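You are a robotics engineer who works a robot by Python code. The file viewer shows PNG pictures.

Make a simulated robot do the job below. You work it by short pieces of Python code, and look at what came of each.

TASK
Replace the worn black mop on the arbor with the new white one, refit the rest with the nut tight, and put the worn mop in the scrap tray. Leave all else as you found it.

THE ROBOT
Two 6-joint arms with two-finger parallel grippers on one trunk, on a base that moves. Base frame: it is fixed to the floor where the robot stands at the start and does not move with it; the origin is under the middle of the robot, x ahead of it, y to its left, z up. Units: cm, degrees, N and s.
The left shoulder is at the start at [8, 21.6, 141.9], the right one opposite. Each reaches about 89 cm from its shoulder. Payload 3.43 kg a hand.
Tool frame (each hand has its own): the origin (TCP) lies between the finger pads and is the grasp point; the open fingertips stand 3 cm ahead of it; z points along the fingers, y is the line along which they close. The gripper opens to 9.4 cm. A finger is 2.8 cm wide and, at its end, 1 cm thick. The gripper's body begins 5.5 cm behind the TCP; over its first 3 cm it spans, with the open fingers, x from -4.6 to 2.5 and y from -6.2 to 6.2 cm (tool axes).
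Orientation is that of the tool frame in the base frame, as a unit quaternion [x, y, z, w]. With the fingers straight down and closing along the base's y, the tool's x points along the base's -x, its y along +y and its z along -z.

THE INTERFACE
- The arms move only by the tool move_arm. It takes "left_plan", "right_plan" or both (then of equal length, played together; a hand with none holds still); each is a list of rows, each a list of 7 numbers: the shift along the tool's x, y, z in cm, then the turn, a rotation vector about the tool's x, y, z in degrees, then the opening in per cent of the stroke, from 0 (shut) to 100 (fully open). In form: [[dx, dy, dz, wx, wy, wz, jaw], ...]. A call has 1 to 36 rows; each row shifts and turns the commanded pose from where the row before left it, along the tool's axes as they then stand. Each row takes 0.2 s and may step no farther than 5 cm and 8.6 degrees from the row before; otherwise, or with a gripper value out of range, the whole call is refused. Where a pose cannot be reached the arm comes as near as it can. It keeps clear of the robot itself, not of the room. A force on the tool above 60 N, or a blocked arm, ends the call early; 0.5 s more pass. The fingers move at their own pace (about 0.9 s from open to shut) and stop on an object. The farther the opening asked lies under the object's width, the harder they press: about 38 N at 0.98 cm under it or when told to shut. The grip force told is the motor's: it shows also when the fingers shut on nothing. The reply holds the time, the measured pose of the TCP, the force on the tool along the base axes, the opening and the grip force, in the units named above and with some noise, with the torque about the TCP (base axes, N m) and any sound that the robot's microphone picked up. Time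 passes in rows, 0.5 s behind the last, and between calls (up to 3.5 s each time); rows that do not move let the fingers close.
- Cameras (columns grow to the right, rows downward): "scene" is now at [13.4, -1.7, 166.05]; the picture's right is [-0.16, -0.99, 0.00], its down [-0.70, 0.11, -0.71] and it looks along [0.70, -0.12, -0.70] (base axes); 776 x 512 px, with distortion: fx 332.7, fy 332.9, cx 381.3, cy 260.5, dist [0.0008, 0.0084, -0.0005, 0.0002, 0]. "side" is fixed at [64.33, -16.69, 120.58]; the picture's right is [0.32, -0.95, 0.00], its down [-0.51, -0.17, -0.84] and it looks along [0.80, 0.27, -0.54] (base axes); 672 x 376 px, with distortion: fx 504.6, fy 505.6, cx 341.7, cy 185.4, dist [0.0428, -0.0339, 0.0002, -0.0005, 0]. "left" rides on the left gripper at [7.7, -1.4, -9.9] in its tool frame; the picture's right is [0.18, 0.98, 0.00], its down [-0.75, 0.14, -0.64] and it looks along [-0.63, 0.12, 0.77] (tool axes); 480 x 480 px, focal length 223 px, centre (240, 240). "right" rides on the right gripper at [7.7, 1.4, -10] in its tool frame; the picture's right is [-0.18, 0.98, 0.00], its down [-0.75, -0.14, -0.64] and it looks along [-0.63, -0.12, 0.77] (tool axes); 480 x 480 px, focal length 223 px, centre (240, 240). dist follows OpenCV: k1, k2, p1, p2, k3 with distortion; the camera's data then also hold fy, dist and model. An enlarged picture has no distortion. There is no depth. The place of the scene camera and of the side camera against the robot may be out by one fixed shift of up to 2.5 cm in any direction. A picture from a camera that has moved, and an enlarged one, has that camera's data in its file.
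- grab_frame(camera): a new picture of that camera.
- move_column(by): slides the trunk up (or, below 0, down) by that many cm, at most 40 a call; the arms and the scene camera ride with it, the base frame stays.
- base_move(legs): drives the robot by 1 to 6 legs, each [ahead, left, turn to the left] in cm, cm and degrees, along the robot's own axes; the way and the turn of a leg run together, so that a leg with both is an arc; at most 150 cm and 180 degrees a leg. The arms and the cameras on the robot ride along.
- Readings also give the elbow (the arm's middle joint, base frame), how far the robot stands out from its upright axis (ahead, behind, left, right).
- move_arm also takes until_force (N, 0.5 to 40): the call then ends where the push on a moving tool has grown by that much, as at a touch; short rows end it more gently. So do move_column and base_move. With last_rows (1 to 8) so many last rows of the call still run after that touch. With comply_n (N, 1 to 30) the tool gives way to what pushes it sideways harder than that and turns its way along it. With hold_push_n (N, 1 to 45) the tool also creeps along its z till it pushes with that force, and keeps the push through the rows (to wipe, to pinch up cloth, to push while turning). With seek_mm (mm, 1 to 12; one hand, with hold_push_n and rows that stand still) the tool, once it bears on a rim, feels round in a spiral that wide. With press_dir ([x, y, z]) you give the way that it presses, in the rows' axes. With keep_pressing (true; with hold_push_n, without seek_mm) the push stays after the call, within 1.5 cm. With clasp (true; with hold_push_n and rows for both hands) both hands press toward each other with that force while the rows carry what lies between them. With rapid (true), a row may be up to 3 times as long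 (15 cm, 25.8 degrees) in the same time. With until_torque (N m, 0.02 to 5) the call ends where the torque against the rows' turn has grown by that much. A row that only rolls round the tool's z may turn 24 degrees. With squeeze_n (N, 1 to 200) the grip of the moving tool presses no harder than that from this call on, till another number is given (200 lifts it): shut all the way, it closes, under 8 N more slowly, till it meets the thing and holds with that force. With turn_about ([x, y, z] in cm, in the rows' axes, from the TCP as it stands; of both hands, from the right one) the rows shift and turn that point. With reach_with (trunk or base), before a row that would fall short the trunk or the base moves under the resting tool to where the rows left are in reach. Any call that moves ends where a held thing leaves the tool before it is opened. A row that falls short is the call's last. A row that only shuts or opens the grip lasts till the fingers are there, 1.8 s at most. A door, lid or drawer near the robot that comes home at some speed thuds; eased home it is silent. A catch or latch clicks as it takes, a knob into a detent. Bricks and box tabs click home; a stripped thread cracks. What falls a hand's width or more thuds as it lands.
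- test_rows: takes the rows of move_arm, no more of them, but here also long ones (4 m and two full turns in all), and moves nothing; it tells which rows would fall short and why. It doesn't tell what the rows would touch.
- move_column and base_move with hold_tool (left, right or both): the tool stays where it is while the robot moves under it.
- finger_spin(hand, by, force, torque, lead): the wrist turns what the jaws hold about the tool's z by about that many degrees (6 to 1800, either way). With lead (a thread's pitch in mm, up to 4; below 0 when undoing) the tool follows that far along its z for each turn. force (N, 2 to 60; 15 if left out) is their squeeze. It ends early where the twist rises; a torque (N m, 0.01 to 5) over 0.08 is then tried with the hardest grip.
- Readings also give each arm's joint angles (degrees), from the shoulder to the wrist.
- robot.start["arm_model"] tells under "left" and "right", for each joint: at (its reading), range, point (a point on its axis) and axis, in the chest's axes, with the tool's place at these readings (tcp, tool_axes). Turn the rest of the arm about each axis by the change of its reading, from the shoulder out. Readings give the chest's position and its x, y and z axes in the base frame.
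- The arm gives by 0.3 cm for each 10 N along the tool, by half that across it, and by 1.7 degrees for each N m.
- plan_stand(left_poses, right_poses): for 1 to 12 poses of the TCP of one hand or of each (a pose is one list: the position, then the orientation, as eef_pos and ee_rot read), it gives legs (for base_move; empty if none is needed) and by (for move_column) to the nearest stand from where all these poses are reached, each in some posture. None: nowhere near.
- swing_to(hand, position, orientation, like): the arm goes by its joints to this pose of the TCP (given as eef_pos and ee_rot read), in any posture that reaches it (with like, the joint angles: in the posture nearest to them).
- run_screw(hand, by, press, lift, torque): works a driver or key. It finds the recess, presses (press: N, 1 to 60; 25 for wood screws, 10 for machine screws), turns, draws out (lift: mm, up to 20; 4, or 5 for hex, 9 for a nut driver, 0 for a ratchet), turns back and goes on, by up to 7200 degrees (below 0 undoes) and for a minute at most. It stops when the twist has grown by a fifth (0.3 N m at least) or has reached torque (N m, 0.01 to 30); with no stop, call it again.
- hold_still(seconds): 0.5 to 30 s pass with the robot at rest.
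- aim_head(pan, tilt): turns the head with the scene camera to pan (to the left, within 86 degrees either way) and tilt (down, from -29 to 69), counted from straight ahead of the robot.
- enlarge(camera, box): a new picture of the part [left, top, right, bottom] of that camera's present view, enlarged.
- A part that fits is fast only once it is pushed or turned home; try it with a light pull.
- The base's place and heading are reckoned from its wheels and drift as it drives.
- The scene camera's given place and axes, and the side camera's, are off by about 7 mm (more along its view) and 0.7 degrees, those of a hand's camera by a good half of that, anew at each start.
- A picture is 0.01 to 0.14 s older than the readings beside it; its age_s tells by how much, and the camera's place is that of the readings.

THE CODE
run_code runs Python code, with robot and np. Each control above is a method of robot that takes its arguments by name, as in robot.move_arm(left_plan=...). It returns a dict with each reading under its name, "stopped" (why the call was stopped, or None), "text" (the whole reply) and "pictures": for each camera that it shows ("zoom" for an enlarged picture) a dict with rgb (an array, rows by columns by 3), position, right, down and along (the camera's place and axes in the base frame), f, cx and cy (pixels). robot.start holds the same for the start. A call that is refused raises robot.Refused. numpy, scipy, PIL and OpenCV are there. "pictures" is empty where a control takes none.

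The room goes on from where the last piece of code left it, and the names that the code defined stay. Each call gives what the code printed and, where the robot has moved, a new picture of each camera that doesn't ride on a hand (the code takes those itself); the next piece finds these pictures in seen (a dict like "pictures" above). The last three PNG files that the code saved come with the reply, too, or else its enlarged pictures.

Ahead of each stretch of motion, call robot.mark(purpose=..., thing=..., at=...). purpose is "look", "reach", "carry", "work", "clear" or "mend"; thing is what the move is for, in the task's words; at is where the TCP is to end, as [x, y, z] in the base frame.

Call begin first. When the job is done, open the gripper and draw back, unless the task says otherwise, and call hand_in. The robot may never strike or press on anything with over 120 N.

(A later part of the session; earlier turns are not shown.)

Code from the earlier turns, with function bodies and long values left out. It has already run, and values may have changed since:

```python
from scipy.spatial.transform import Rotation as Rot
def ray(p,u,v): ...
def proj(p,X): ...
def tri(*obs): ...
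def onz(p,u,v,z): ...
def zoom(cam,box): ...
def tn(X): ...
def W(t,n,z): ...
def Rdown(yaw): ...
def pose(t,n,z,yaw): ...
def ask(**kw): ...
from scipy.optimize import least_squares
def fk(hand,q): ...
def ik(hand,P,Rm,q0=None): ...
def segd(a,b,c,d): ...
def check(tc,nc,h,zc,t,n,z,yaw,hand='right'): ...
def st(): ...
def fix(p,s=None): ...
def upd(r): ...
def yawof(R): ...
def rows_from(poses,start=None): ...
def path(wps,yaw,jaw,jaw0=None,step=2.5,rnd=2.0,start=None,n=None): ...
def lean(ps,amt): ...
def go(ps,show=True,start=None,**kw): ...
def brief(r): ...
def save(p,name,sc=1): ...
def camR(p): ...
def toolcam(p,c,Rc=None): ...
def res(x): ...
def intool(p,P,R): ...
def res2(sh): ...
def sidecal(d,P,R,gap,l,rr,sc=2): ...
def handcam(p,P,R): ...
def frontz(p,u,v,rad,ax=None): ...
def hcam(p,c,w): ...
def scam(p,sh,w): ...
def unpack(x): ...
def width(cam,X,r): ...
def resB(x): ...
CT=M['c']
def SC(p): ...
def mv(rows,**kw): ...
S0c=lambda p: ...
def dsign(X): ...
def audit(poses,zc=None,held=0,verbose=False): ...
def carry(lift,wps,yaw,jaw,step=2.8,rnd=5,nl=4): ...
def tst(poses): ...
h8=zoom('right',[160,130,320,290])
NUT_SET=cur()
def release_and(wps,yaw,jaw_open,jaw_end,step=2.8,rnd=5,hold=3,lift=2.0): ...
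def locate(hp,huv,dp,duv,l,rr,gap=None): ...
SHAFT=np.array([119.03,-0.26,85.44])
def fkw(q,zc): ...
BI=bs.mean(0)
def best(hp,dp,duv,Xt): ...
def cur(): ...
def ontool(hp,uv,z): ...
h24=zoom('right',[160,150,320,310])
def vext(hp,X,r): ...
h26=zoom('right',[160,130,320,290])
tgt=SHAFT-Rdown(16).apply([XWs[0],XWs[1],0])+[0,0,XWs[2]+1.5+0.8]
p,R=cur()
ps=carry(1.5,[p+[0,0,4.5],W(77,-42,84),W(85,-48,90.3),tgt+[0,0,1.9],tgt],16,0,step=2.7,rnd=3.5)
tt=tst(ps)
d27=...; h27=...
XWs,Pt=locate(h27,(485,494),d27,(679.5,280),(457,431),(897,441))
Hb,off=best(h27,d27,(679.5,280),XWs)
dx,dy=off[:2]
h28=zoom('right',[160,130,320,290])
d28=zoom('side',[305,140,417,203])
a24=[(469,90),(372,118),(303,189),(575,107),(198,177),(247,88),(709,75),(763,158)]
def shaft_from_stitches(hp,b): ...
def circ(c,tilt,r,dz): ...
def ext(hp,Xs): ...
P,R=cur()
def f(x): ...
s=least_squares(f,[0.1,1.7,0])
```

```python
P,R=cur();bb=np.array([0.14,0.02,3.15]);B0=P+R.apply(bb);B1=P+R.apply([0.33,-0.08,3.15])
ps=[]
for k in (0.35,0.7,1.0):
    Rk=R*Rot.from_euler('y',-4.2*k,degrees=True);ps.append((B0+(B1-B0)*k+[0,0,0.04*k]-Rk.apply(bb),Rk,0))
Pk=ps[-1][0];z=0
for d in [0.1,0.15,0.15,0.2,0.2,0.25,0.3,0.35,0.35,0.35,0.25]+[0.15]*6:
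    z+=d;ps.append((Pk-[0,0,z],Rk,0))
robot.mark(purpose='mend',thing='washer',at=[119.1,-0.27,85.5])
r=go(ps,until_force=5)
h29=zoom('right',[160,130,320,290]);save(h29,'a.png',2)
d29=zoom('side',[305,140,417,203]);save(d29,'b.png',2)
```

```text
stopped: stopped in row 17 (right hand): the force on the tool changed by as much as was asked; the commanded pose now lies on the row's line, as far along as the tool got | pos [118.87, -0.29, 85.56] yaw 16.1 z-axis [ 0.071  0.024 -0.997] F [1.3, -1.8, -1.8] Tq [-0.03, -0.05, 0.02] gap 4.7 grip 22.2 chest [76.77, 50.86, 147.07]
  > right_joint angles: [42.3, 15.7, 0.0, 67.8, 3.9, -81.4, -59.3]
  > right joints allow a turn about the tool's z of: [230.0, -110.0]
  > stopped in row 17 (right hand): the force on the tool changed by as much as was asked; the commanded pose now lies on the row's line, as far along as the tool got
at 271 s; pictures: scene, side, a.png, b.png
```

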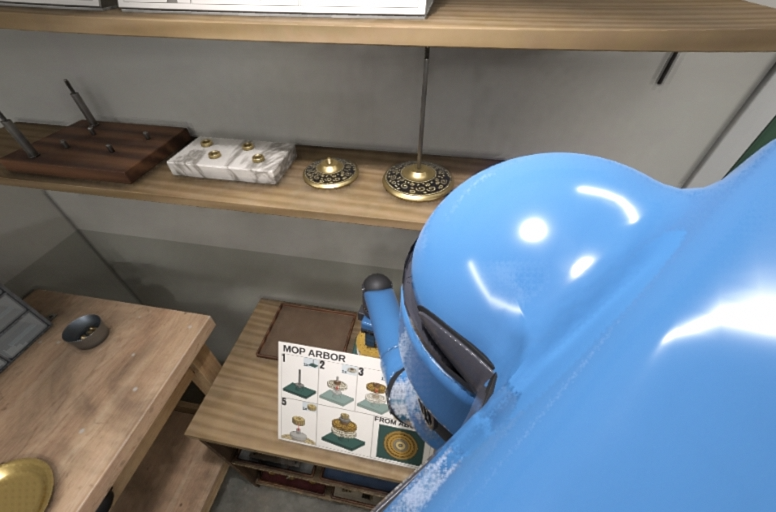

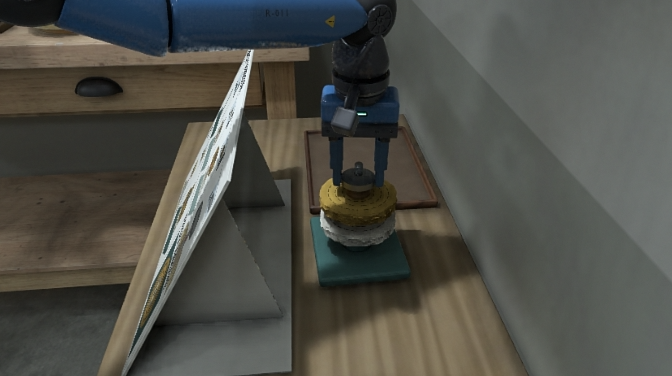

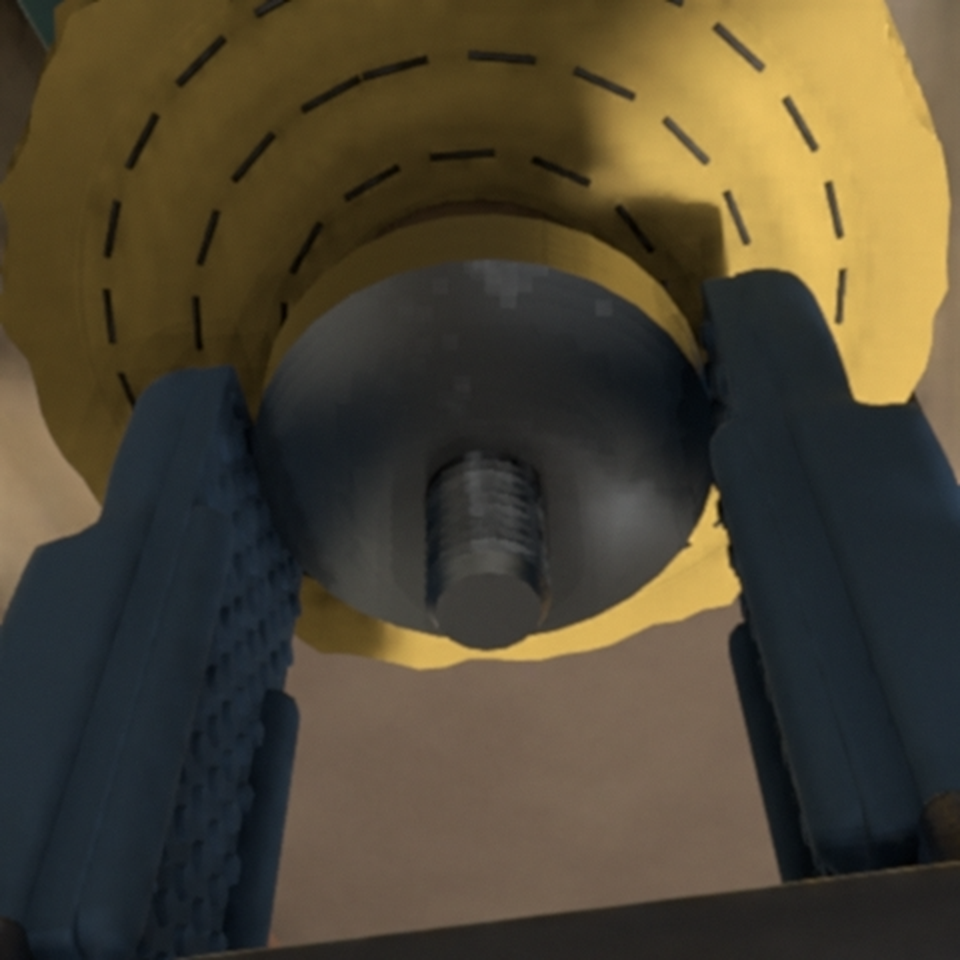

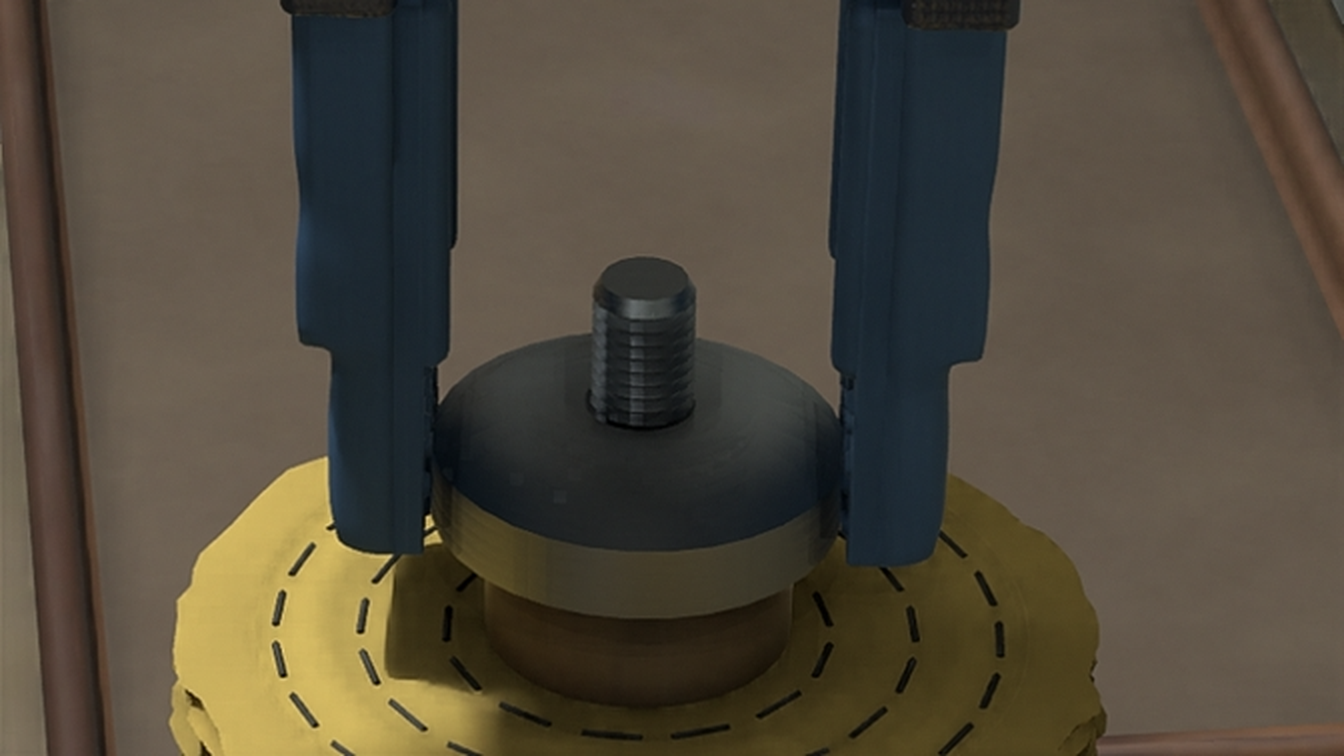

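```python
NS=fkw([101.3,2.3,0,61.3,-0.2,-63.5,-118.0],147.33)+BI;print(NS,NUT_SET[0]);NS=(2*NS+NUT_SET[0])/3
p,R=cur()
ps=release_and([p+[0,0,5.5],W(84,-48,89.5),W(74,-40,84),NS+[0,0,5],NS+[0,0,1.3]],16,70,56,rnd=4,step=2.8)
audit(ps);tt=tst(ps);print(tt)
if 'short' not in tt:
    robot.mark(purpose='reach',thing='nut',at=list(NS.round(1)))
    r=go(ps)
    h30=zoom('right',[160,130,320,290]);save(h30,'a.png',2)
    d30=zoom('side',[305,140,417,203]);save(d30,'b.png',2)
```

```text
[78.07808147 -1.87772238 73.30243043] [78.07 -1.9  73.27]
n 29 max err 0.00 | min forearm 6.7 body 4.9 wall 10.2 | j1 max 102, elbow min 67, pitch min -94, roll -118..-59
every row is in reach
stopped: None | pos [78.04, -1.89, 74.88] yaw 16.1 z-axis [ 0.001 -0.004 -1.   ] F [-0.3, 0.8, -0.4] Tq [-0.03, -0.02, -0.02] gap 5.28 grip 0.0 chest [76.74, 51.11, 147.11]
  > right_joint angles: [101.6, 0.5, 0.0, 67.0, 0.1, -67.4, -118.0]
  > right joints allow a turn about the tool's z of: [290.0, -50.0]
at 278 s; pictures: scene, side, a.png, b.png
```

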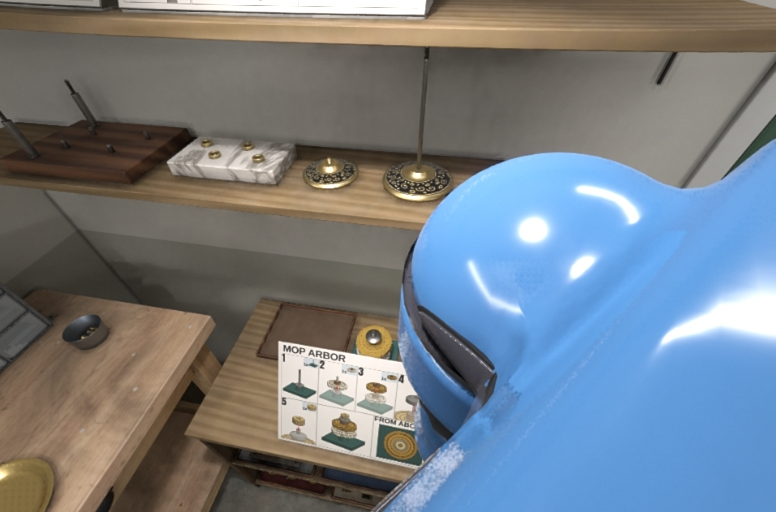

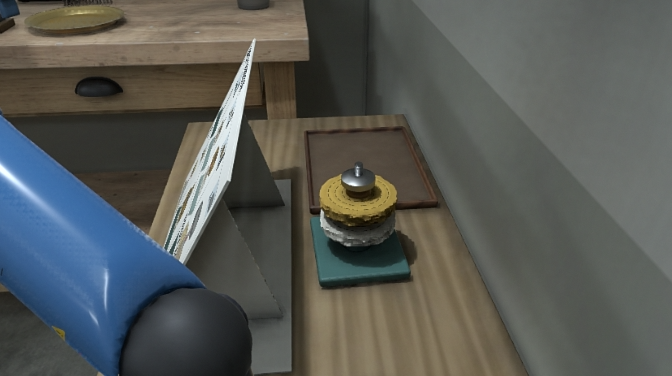

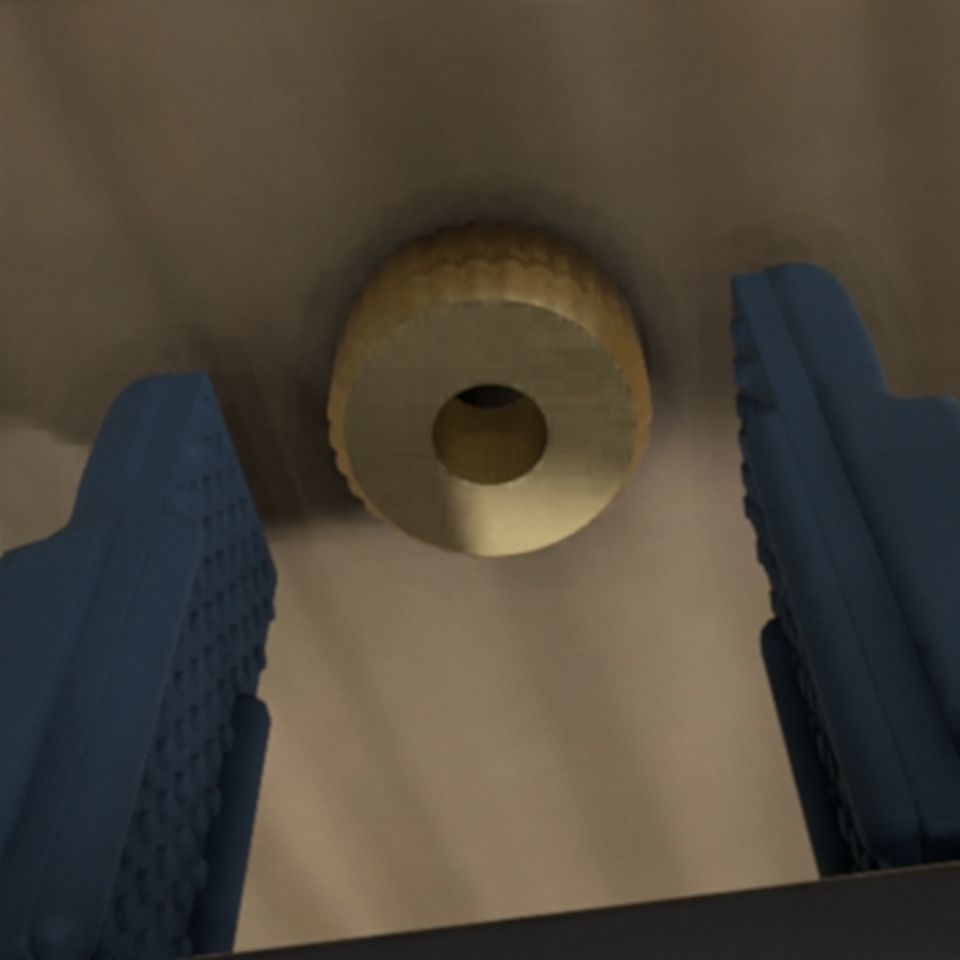

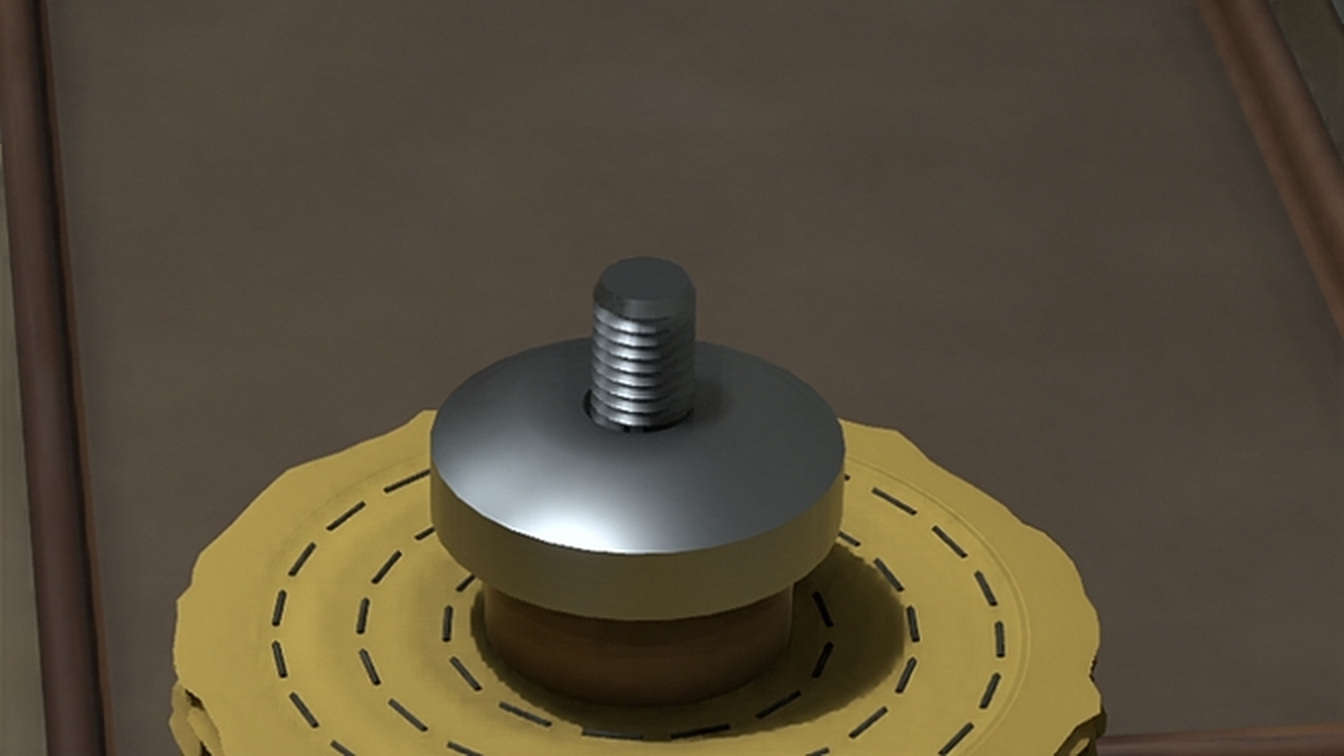

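```python
X0=ontool(h8,(488,511),1.55);print('as set down',X0,vext(h8,X0,1.6),'seen y 368..636')
zt_=cur()[0][2]-(NS[2]-1.55);X=ontool(h30,(490,434),zt_);print(X,vext(h30,X,1.6),'seen x 345..638 y 299..556')
dx,dy=X[:2];dz=zt_-1.58
r=mv([[dx*.6,dy*.6,dz*.5,0,0,0,53],[dx*.4,dy*.4,dz*.37,0,0,0,49],[0,0,dz*.13,0,0,0,45],[0,0,0,0,0,0,0],[0,0,0,0,0,0,0]],squeeze_n=30)
h31=zoom('right',[160,130,320,290]);save(h31,'a.png',2)
```

```text
as set down [0.02 0.03 1.55] (array([327., 366.]), array([649., 636.])) seen y 368..636
[-0.01  0.05  3.09] (array([342., 296.]), array([637., 555.])) seen x 345..638 y 299..556
stopped: None | pos [78.06, -1.96, 73.35] yaw 16.1 z-axis [ 0.001 -0.004 -1.   ] F [-0.4, 0.5, 0.2] Tq [0.02, 0.02, 0.01] gap 3.37 grip 28.6 chest [76.75, 51.13, 147.11]
  > right_mean force: [-0.01, 0.16, 0.82]
  > right_joint angles: [101.5, 2.0, 0.0, 61.9, 0.1, -63.8, -118.0]
  > right joints allow a turn about the tool's z of: [290.0, -50.0]
at 280 s; pictures: scene, side, a.png
```

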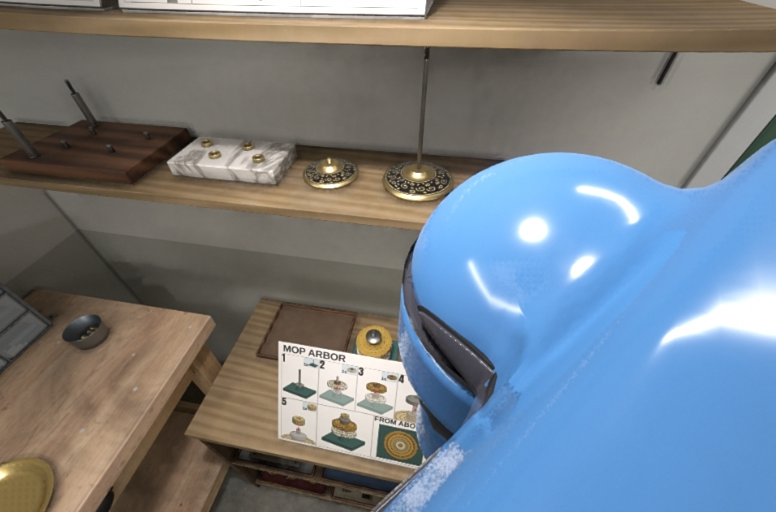

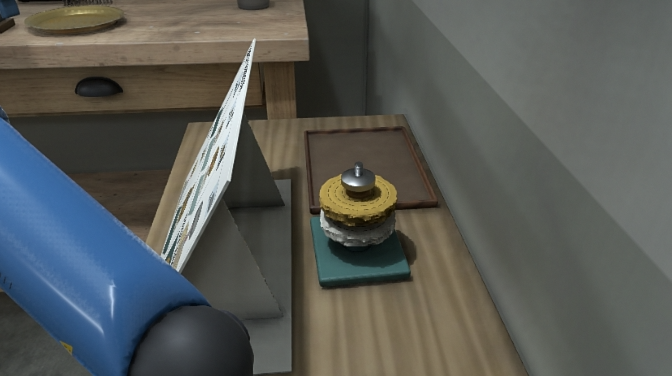

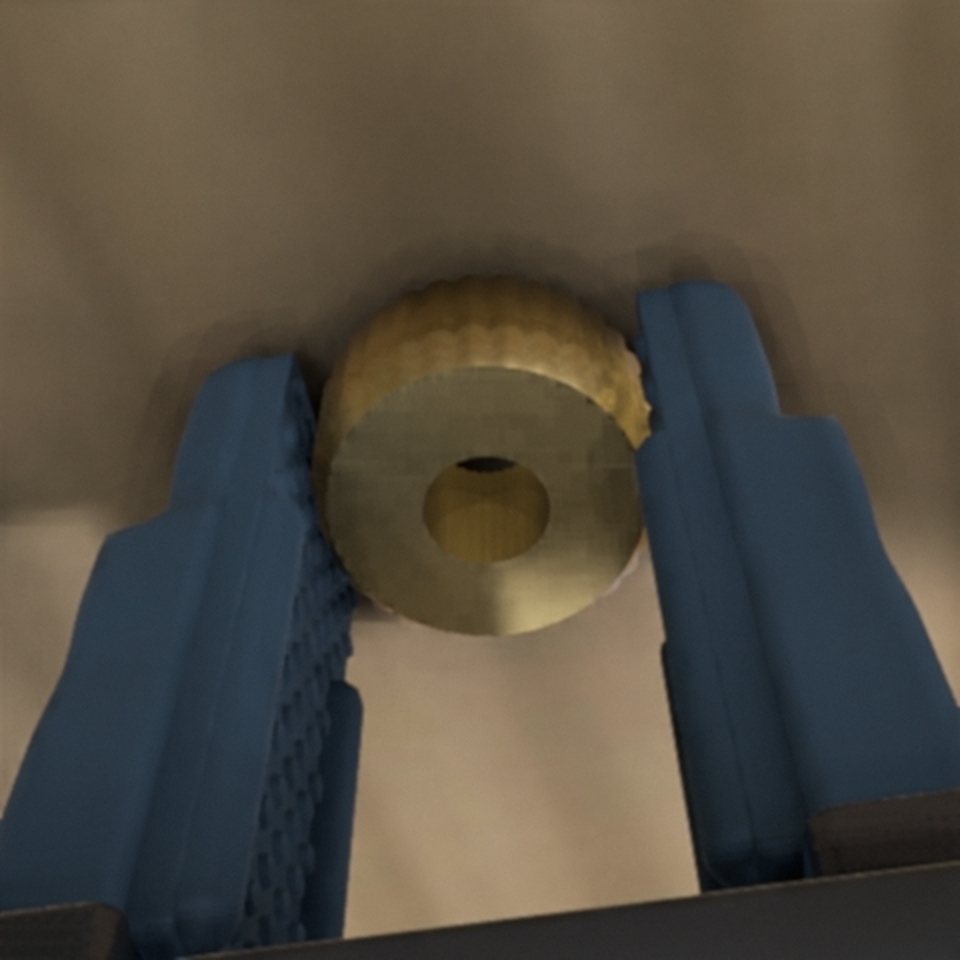

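```python
XN=ontool(h31,(487,510),1.57);print(XN)
tgt=SHAFT-Rdown(16).apply([XN[0],XN[1],0])+[0,0,XN[2]+1.8+0.8];print(tgt)
p,R=cur()
ps=carry(1.5,[p+[0,0,5],W(74,-40,84),W(84,-48,90.3),tgt+[0,0,1.9],tgt],16,0,step=2.7,rnd=3.5)
audit(ps,held=2);tt=tst(ps);print(tt)
if 'short' not in tt:
    robot.mark(purpose='carry',thing='nut',at=[119.07,-0.27,88.0])
    r=go(ps)
    h32=zoom('right',[160,130,320,290]);save(h32,'a.png',2)
    d32=zoom('side',[305,125,417,188]);save(d32,'b.png',2)
```

```text
[0.02 0.02 1.57]
[119.05473798  -0.27371249  89.61      ]
n 29 max err 0.00 | min forearm 8.2 body 4.8 wall 10.0 | j1 max 102, elbow min 62, pitch min -96, roll -118..-57
every row is in reach
stopped: None | pos [119.1, -0.54, 89.67] yaw 16.1 z-axis [-0.007  0.003 -1.   ] F [-0.2, 0.6, -0.9] Tq [0.01, -0.02, -0.01] gap 3.36 grip 28.4 chest [76.75, 51.11, 147.11]
  > right_joint angles: [40.5, 16.6, 0.0, 74.2, -0.1, -91.2, -56.9]
  > right joints allow a turn about the tool's z of: [220.0, -110.0]
at 286 s; pictures: scene, side, a.png, b.png
```

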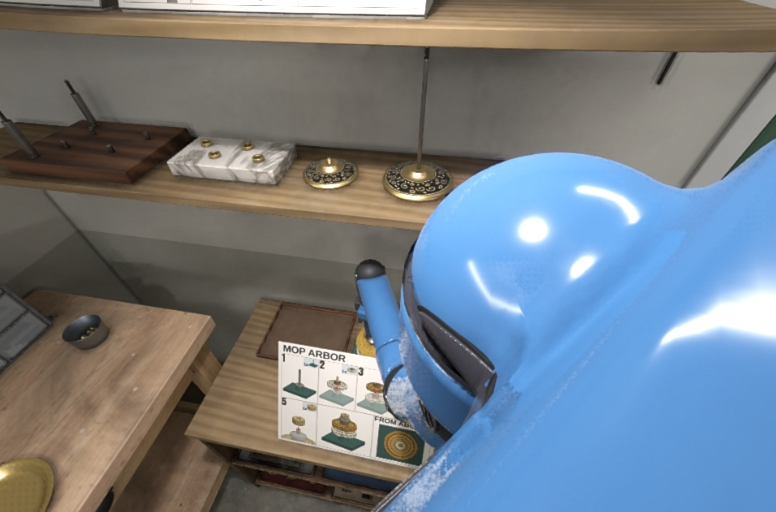

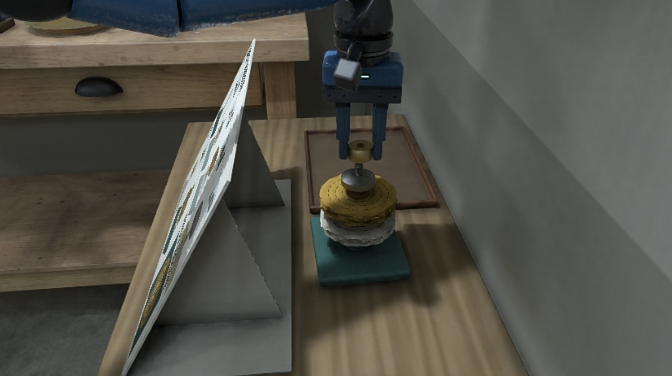

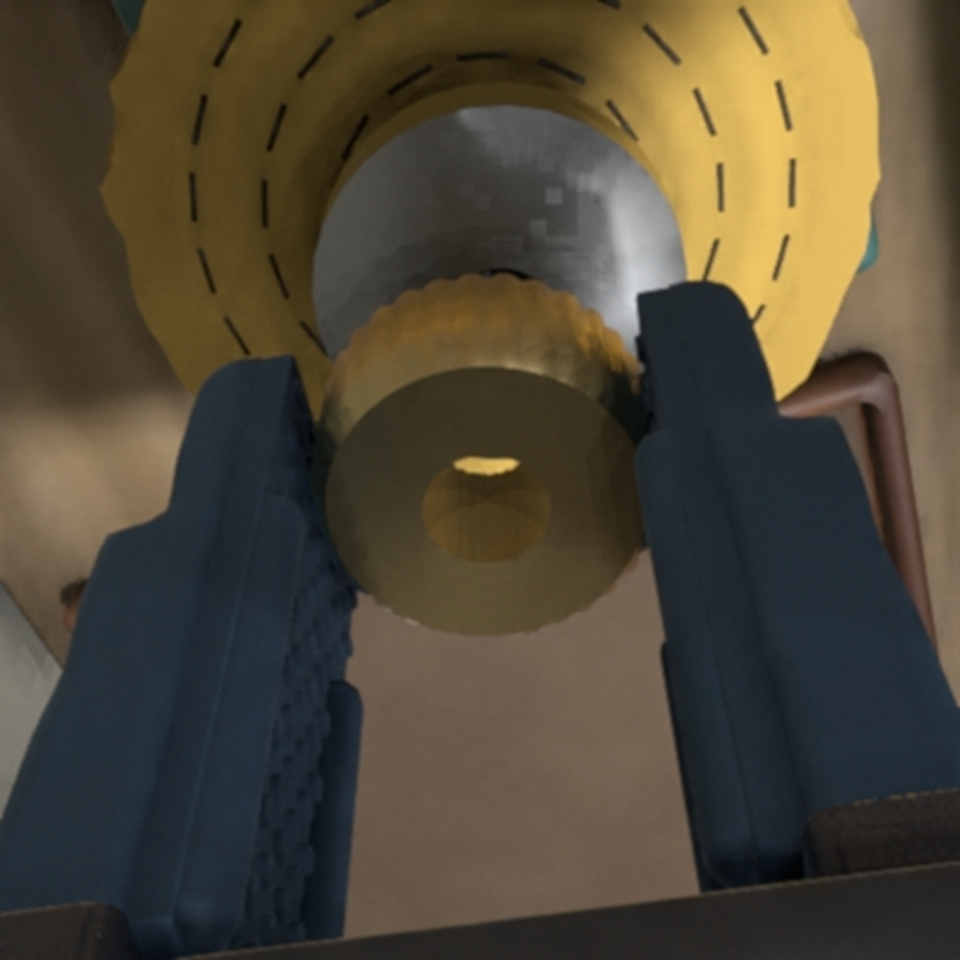

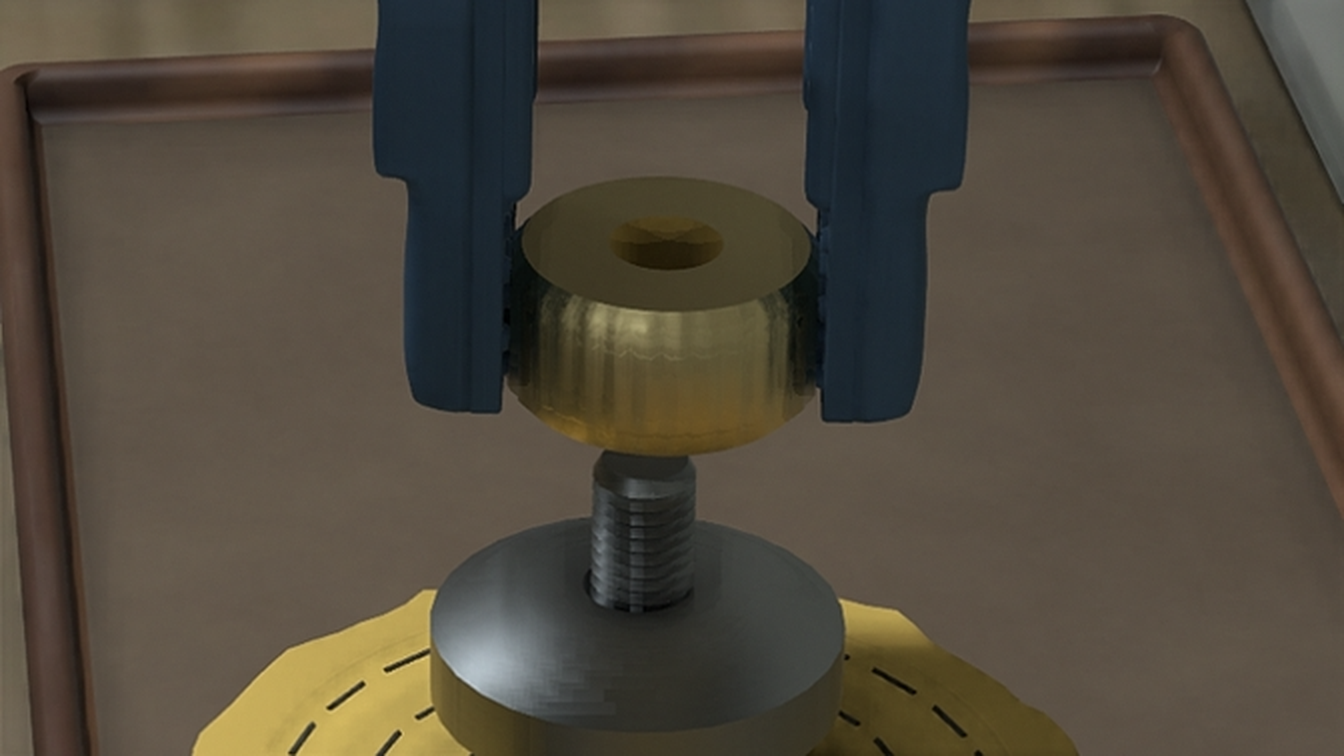

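```python
y32=shaft_from_stitches(h32,[(483,56),(410,79),(355,137),(561,70),(276,127),(315,57),(662,44),(705,111)])
P,R=cur();up=R.inv().apply([0,0,1]);print('shaft top in tool',(y32[:3]+up*3.13).round(2))
XN,Pt=locate(h32,(487,510),d32,(666,243),(500,413),(823,421))
Hb,off=best(h32,d32,(666,243),XN)
```

```text
yellow hub top in tool [-0.01  0.14  7.25 -0.15] rms 0.8
shaft top in tool [0.01 0.15 4.12]
TCP corr [ 0.02 -0.    0.08] res [ 0.6  0.  -0.7  0.1] | in tool [0.06 0.01 1.51] [0.01, 0.01] | world [119.01  -0.45  88.23]
reading [119.05704843  -0.45053842  89.66315054] fk [119.04  -0.41  89.66] cam [119.15  -0.51  89.74]
bore by readings [119.    -0.45  88.17] with side view [119.03  -0.46  88.22] move in tool [-0.06  0.19  0.  ]
at 286 s; pictures: none, as the robot has not moved
```

```python
r=mv([[-0.02,0.09,0.2,0,0,0,0],[-0.01,0.06,0.2,0,0,0,0]]+[[0,0,0.15,0,0,0,0]]*13,until_force=4)
h33=zoom('right',[160,130,320,290]);save(h33,'a.png',2)
d33=zoom('side',[305,135,417,198]);save(d33,'b.png',2)
```

```text
stopped: stopped in row 9 (right hand): the force on the tool changed by as much as was asked; the commanded pose now lies on the row's line, as far along as the tool got | pos [119.18, -0.17, 88.39] yaw 16.1 z-axis [-0.007  0.003 -1.   ] F [-0.1, 0.4, -1.1] Tq [0.0, 0.02, -0.02] gap 3.36 grip 28.5 chest [76.76, 51.12, 147.11]
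  > right_joint angles: [40.3, 16.7, 0.0, 71.6, -0.1, -88.7, -56.6]
  > right joints allow a turn about the tool's z of: [220.0, -110.0]
  > stopped in row 9 (right hand): the force on the tool changed by as much as was asked; the commanded pose now lies on the row's line, as far along as the tool got
at 288 s; pictures: scene, side, a.png, b.png
```

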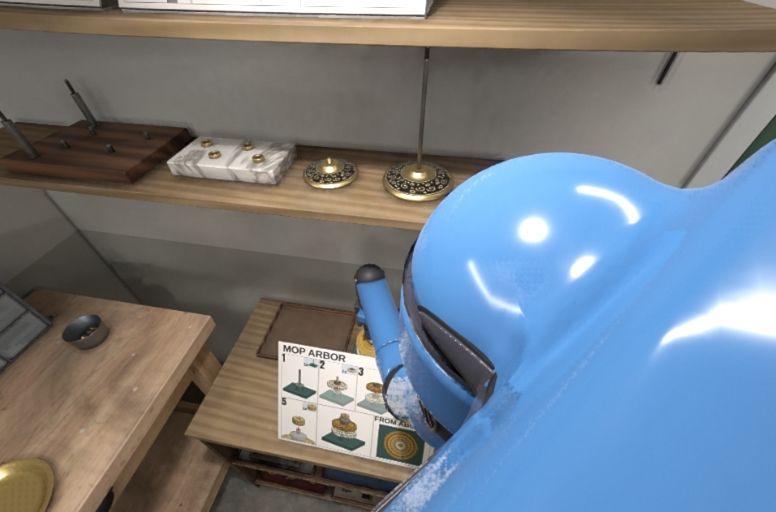

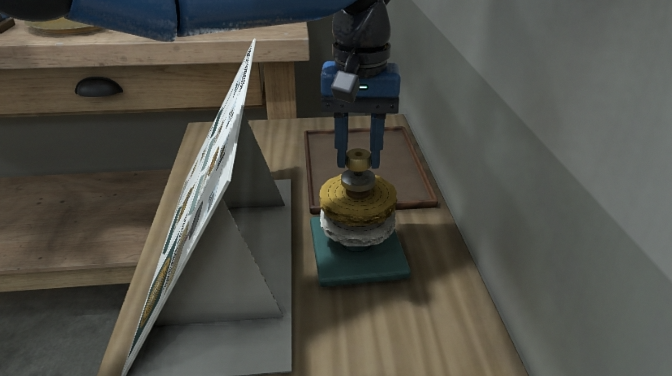

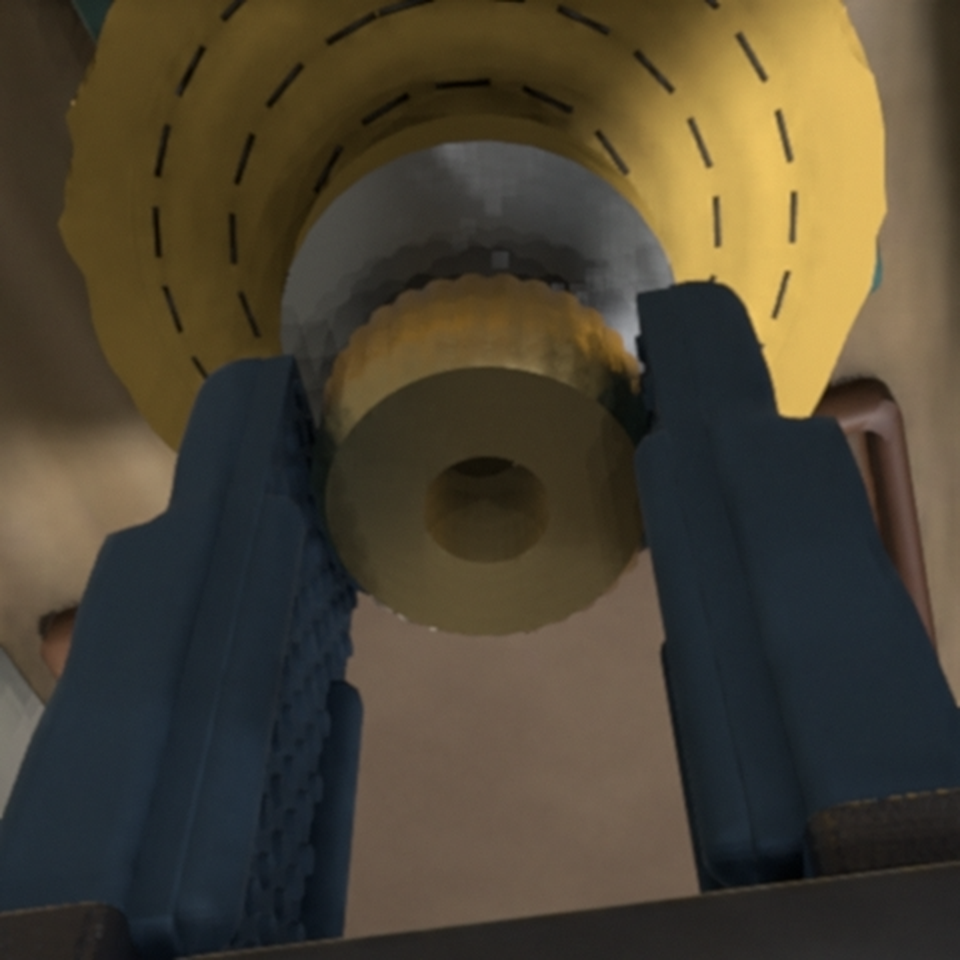

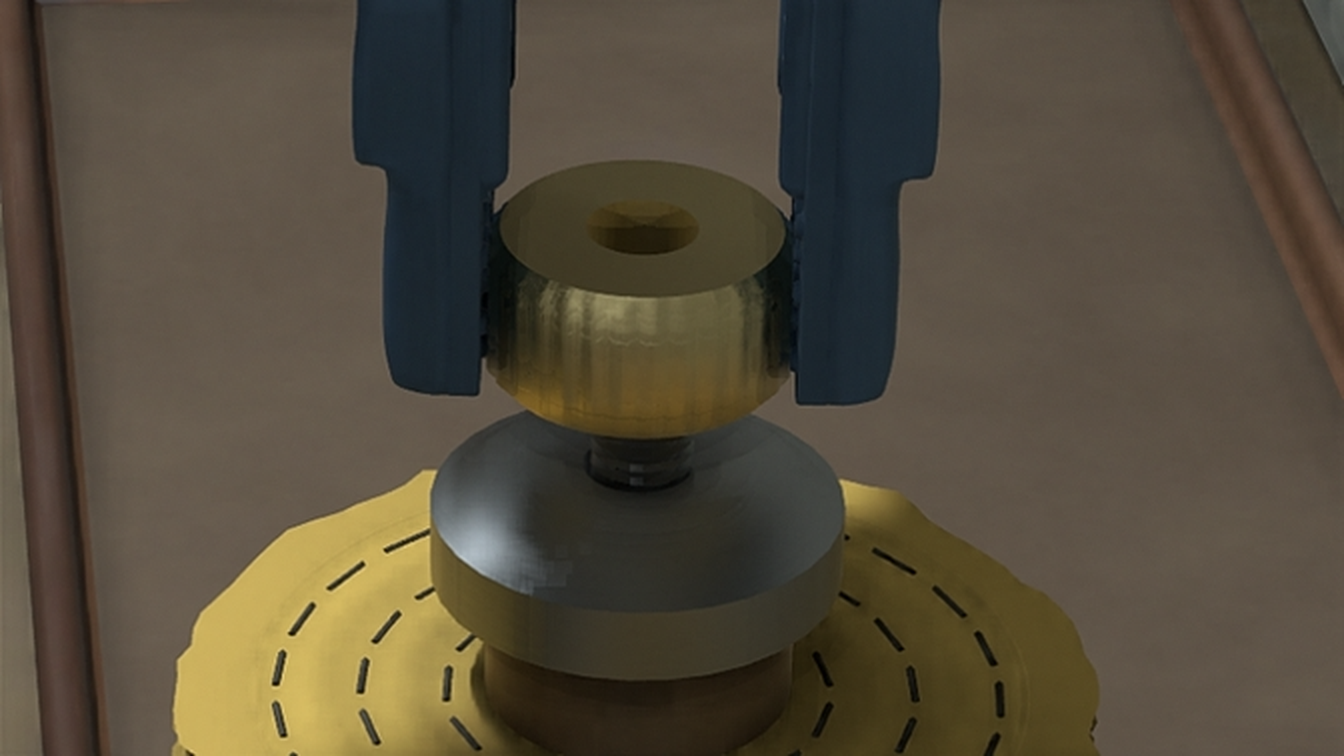

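```python
y33=shaft_from_stitches(h33,[(463,84),(386,109),(328,169),(548,99),(244,159),(285,85),(654,71),(700,142)])
P,R=cur();up=R.inv().apply([0,0,1]);st_=(y33[:3]+up*3.13).round(2);print('shaft top in tool',st_)
dx,dy=np.clip(st_[:2]-XN[:2],-0.1,0.1)*0.7
robot.mark(purpose='work',thing='nut',at=[119.07,-0.27,87.15])
rows=[[dx,dy,0,0,0,0,0],[0,0,0,0,0,0,0],[0,0,0,0,0,4,0],[0,0,0,0,0,8,0]]+[[0,0,0,0,0,12,0]]*13+[[0,0,0,0,0,8,0],[0,0,0,0,0,4,0]]
try: r=mv(rows,hold_push_n=5,until_torque=0.2)
except robot.Refused as e: print('refused',e)
h34=zoom('right',[160,130,320,290]);save(h34,'a.png',2)
d34=zoom('side',[305,135,417,198]);save(d34,'b.png',2)
```

```text
yellow hub top in tool [ 0.09 -0.09  5.89 -0.17] rms 0.7
shaft top in tool [ 0.11 -0.08  2.76]
stopped: None | pos [119.08, -0.31, 87.78] yaw -164.1 z-axis [ 0.002  0.    -1.   ] F [1.4, -1.8, 4.4] Tq [0.0, 0.04, 0.06] gap 3.39 grip 29.0 chest [76.67, 51.13, 147.23]
  > right_joint angles: [40.5, 16.7, 0.0, 70.5, 0.1, -87.1, 123.2]
  > right joints allow a turn about the tool's z of: [40.0, -290.0]
at 292 s; pictures: scene, side, a.png, b.png
```

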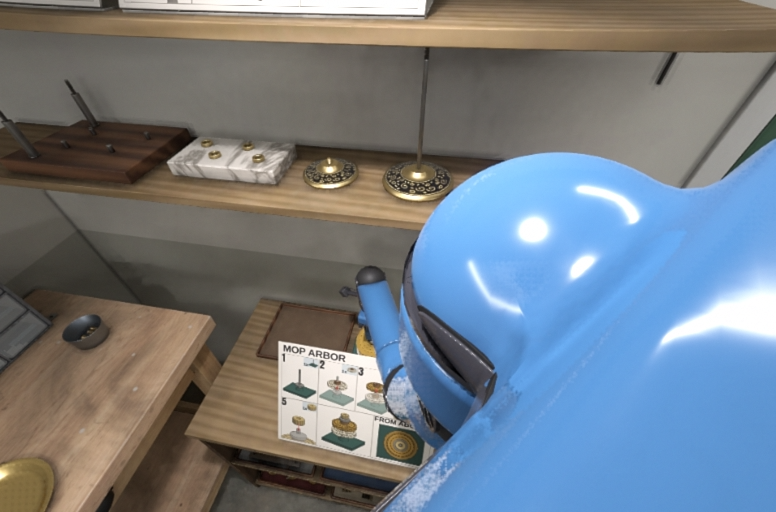

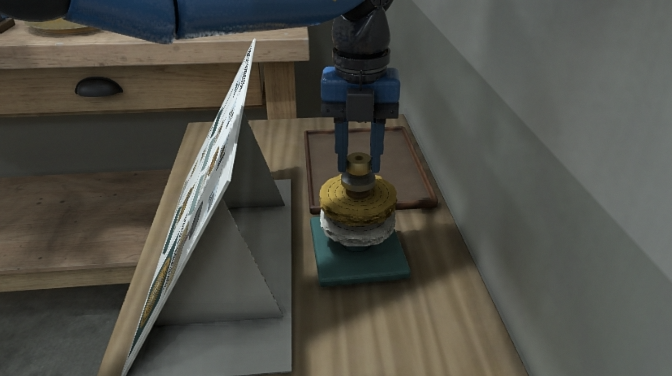

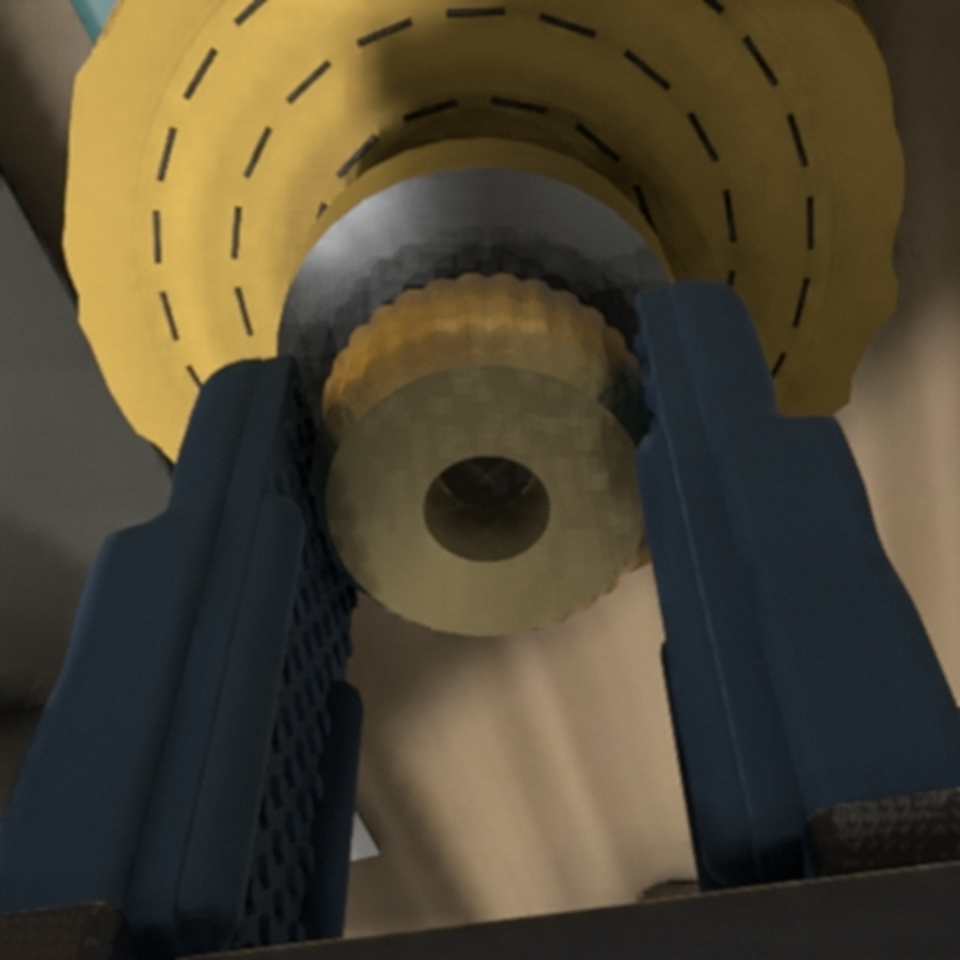

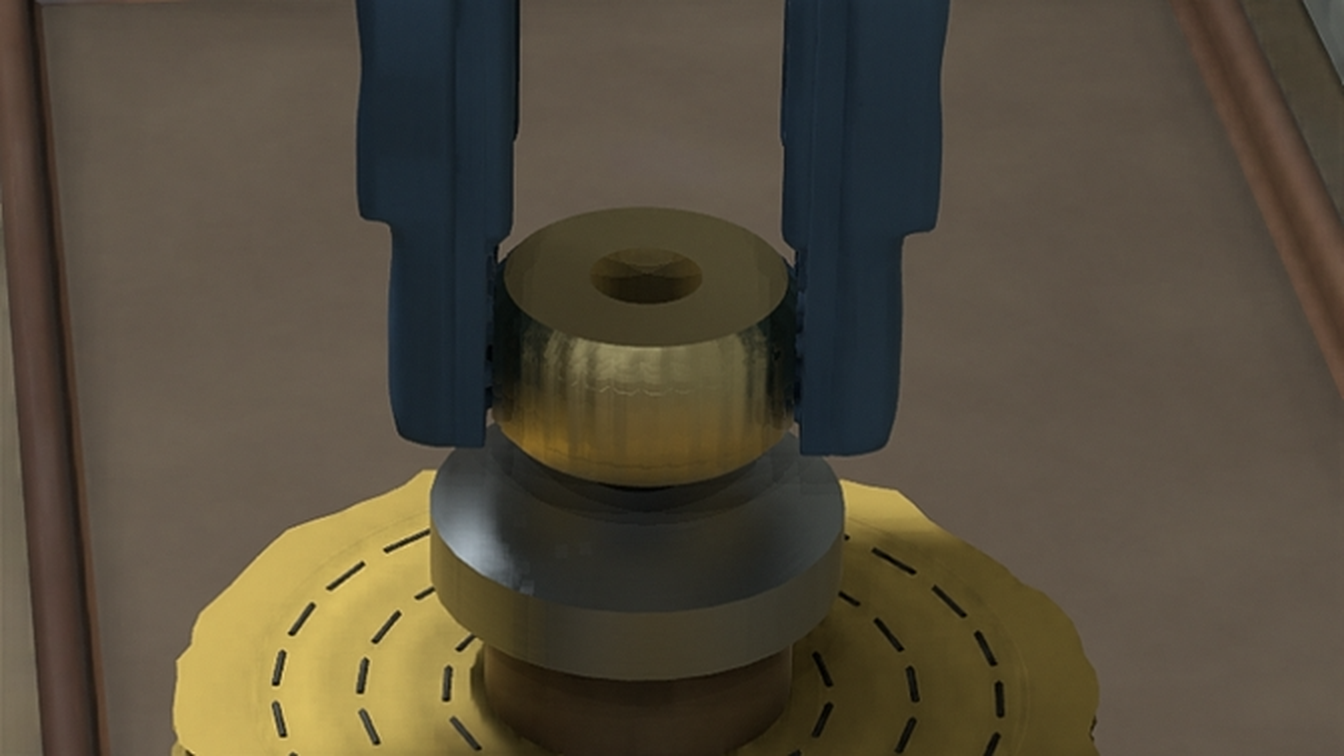

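```python
robot.mark(purpose='work',thing='nut',at=[119.07,-0.27,87.15])
r=upd(robot.finger_spin(hand='right',by=1500,force=15,lead=1.75,torque=0.5));brief(r)
h35=zoom('right',[160,130,320,290]);save(h35,'a.png',2)
d35=zoom('side',[305,135,417,198]);save(d35,'b.png',2)
```

```text
stopped: None | pos [119.06, -0.3, 87.23] yaw 175.1 z-axis [ 0.01  -0.006 -1.   ] F [-0.2, -0.5, 0.1] Tq [-0.01, 0.01, 0.03] gap 5.21 grip 0.0 chest [76.71, 51.1, 147.23]
  > right_mean force: [0.11, -0.68, -0.61]
  > right_joint angles: [40.4, 16.3, 0.0, 70.3, 0.1, -85.9, 144.1]
  > fingers rolled: 920.0
  > strokes: 6
at 352 s; pictures: scene, side, a.png, b.png
```

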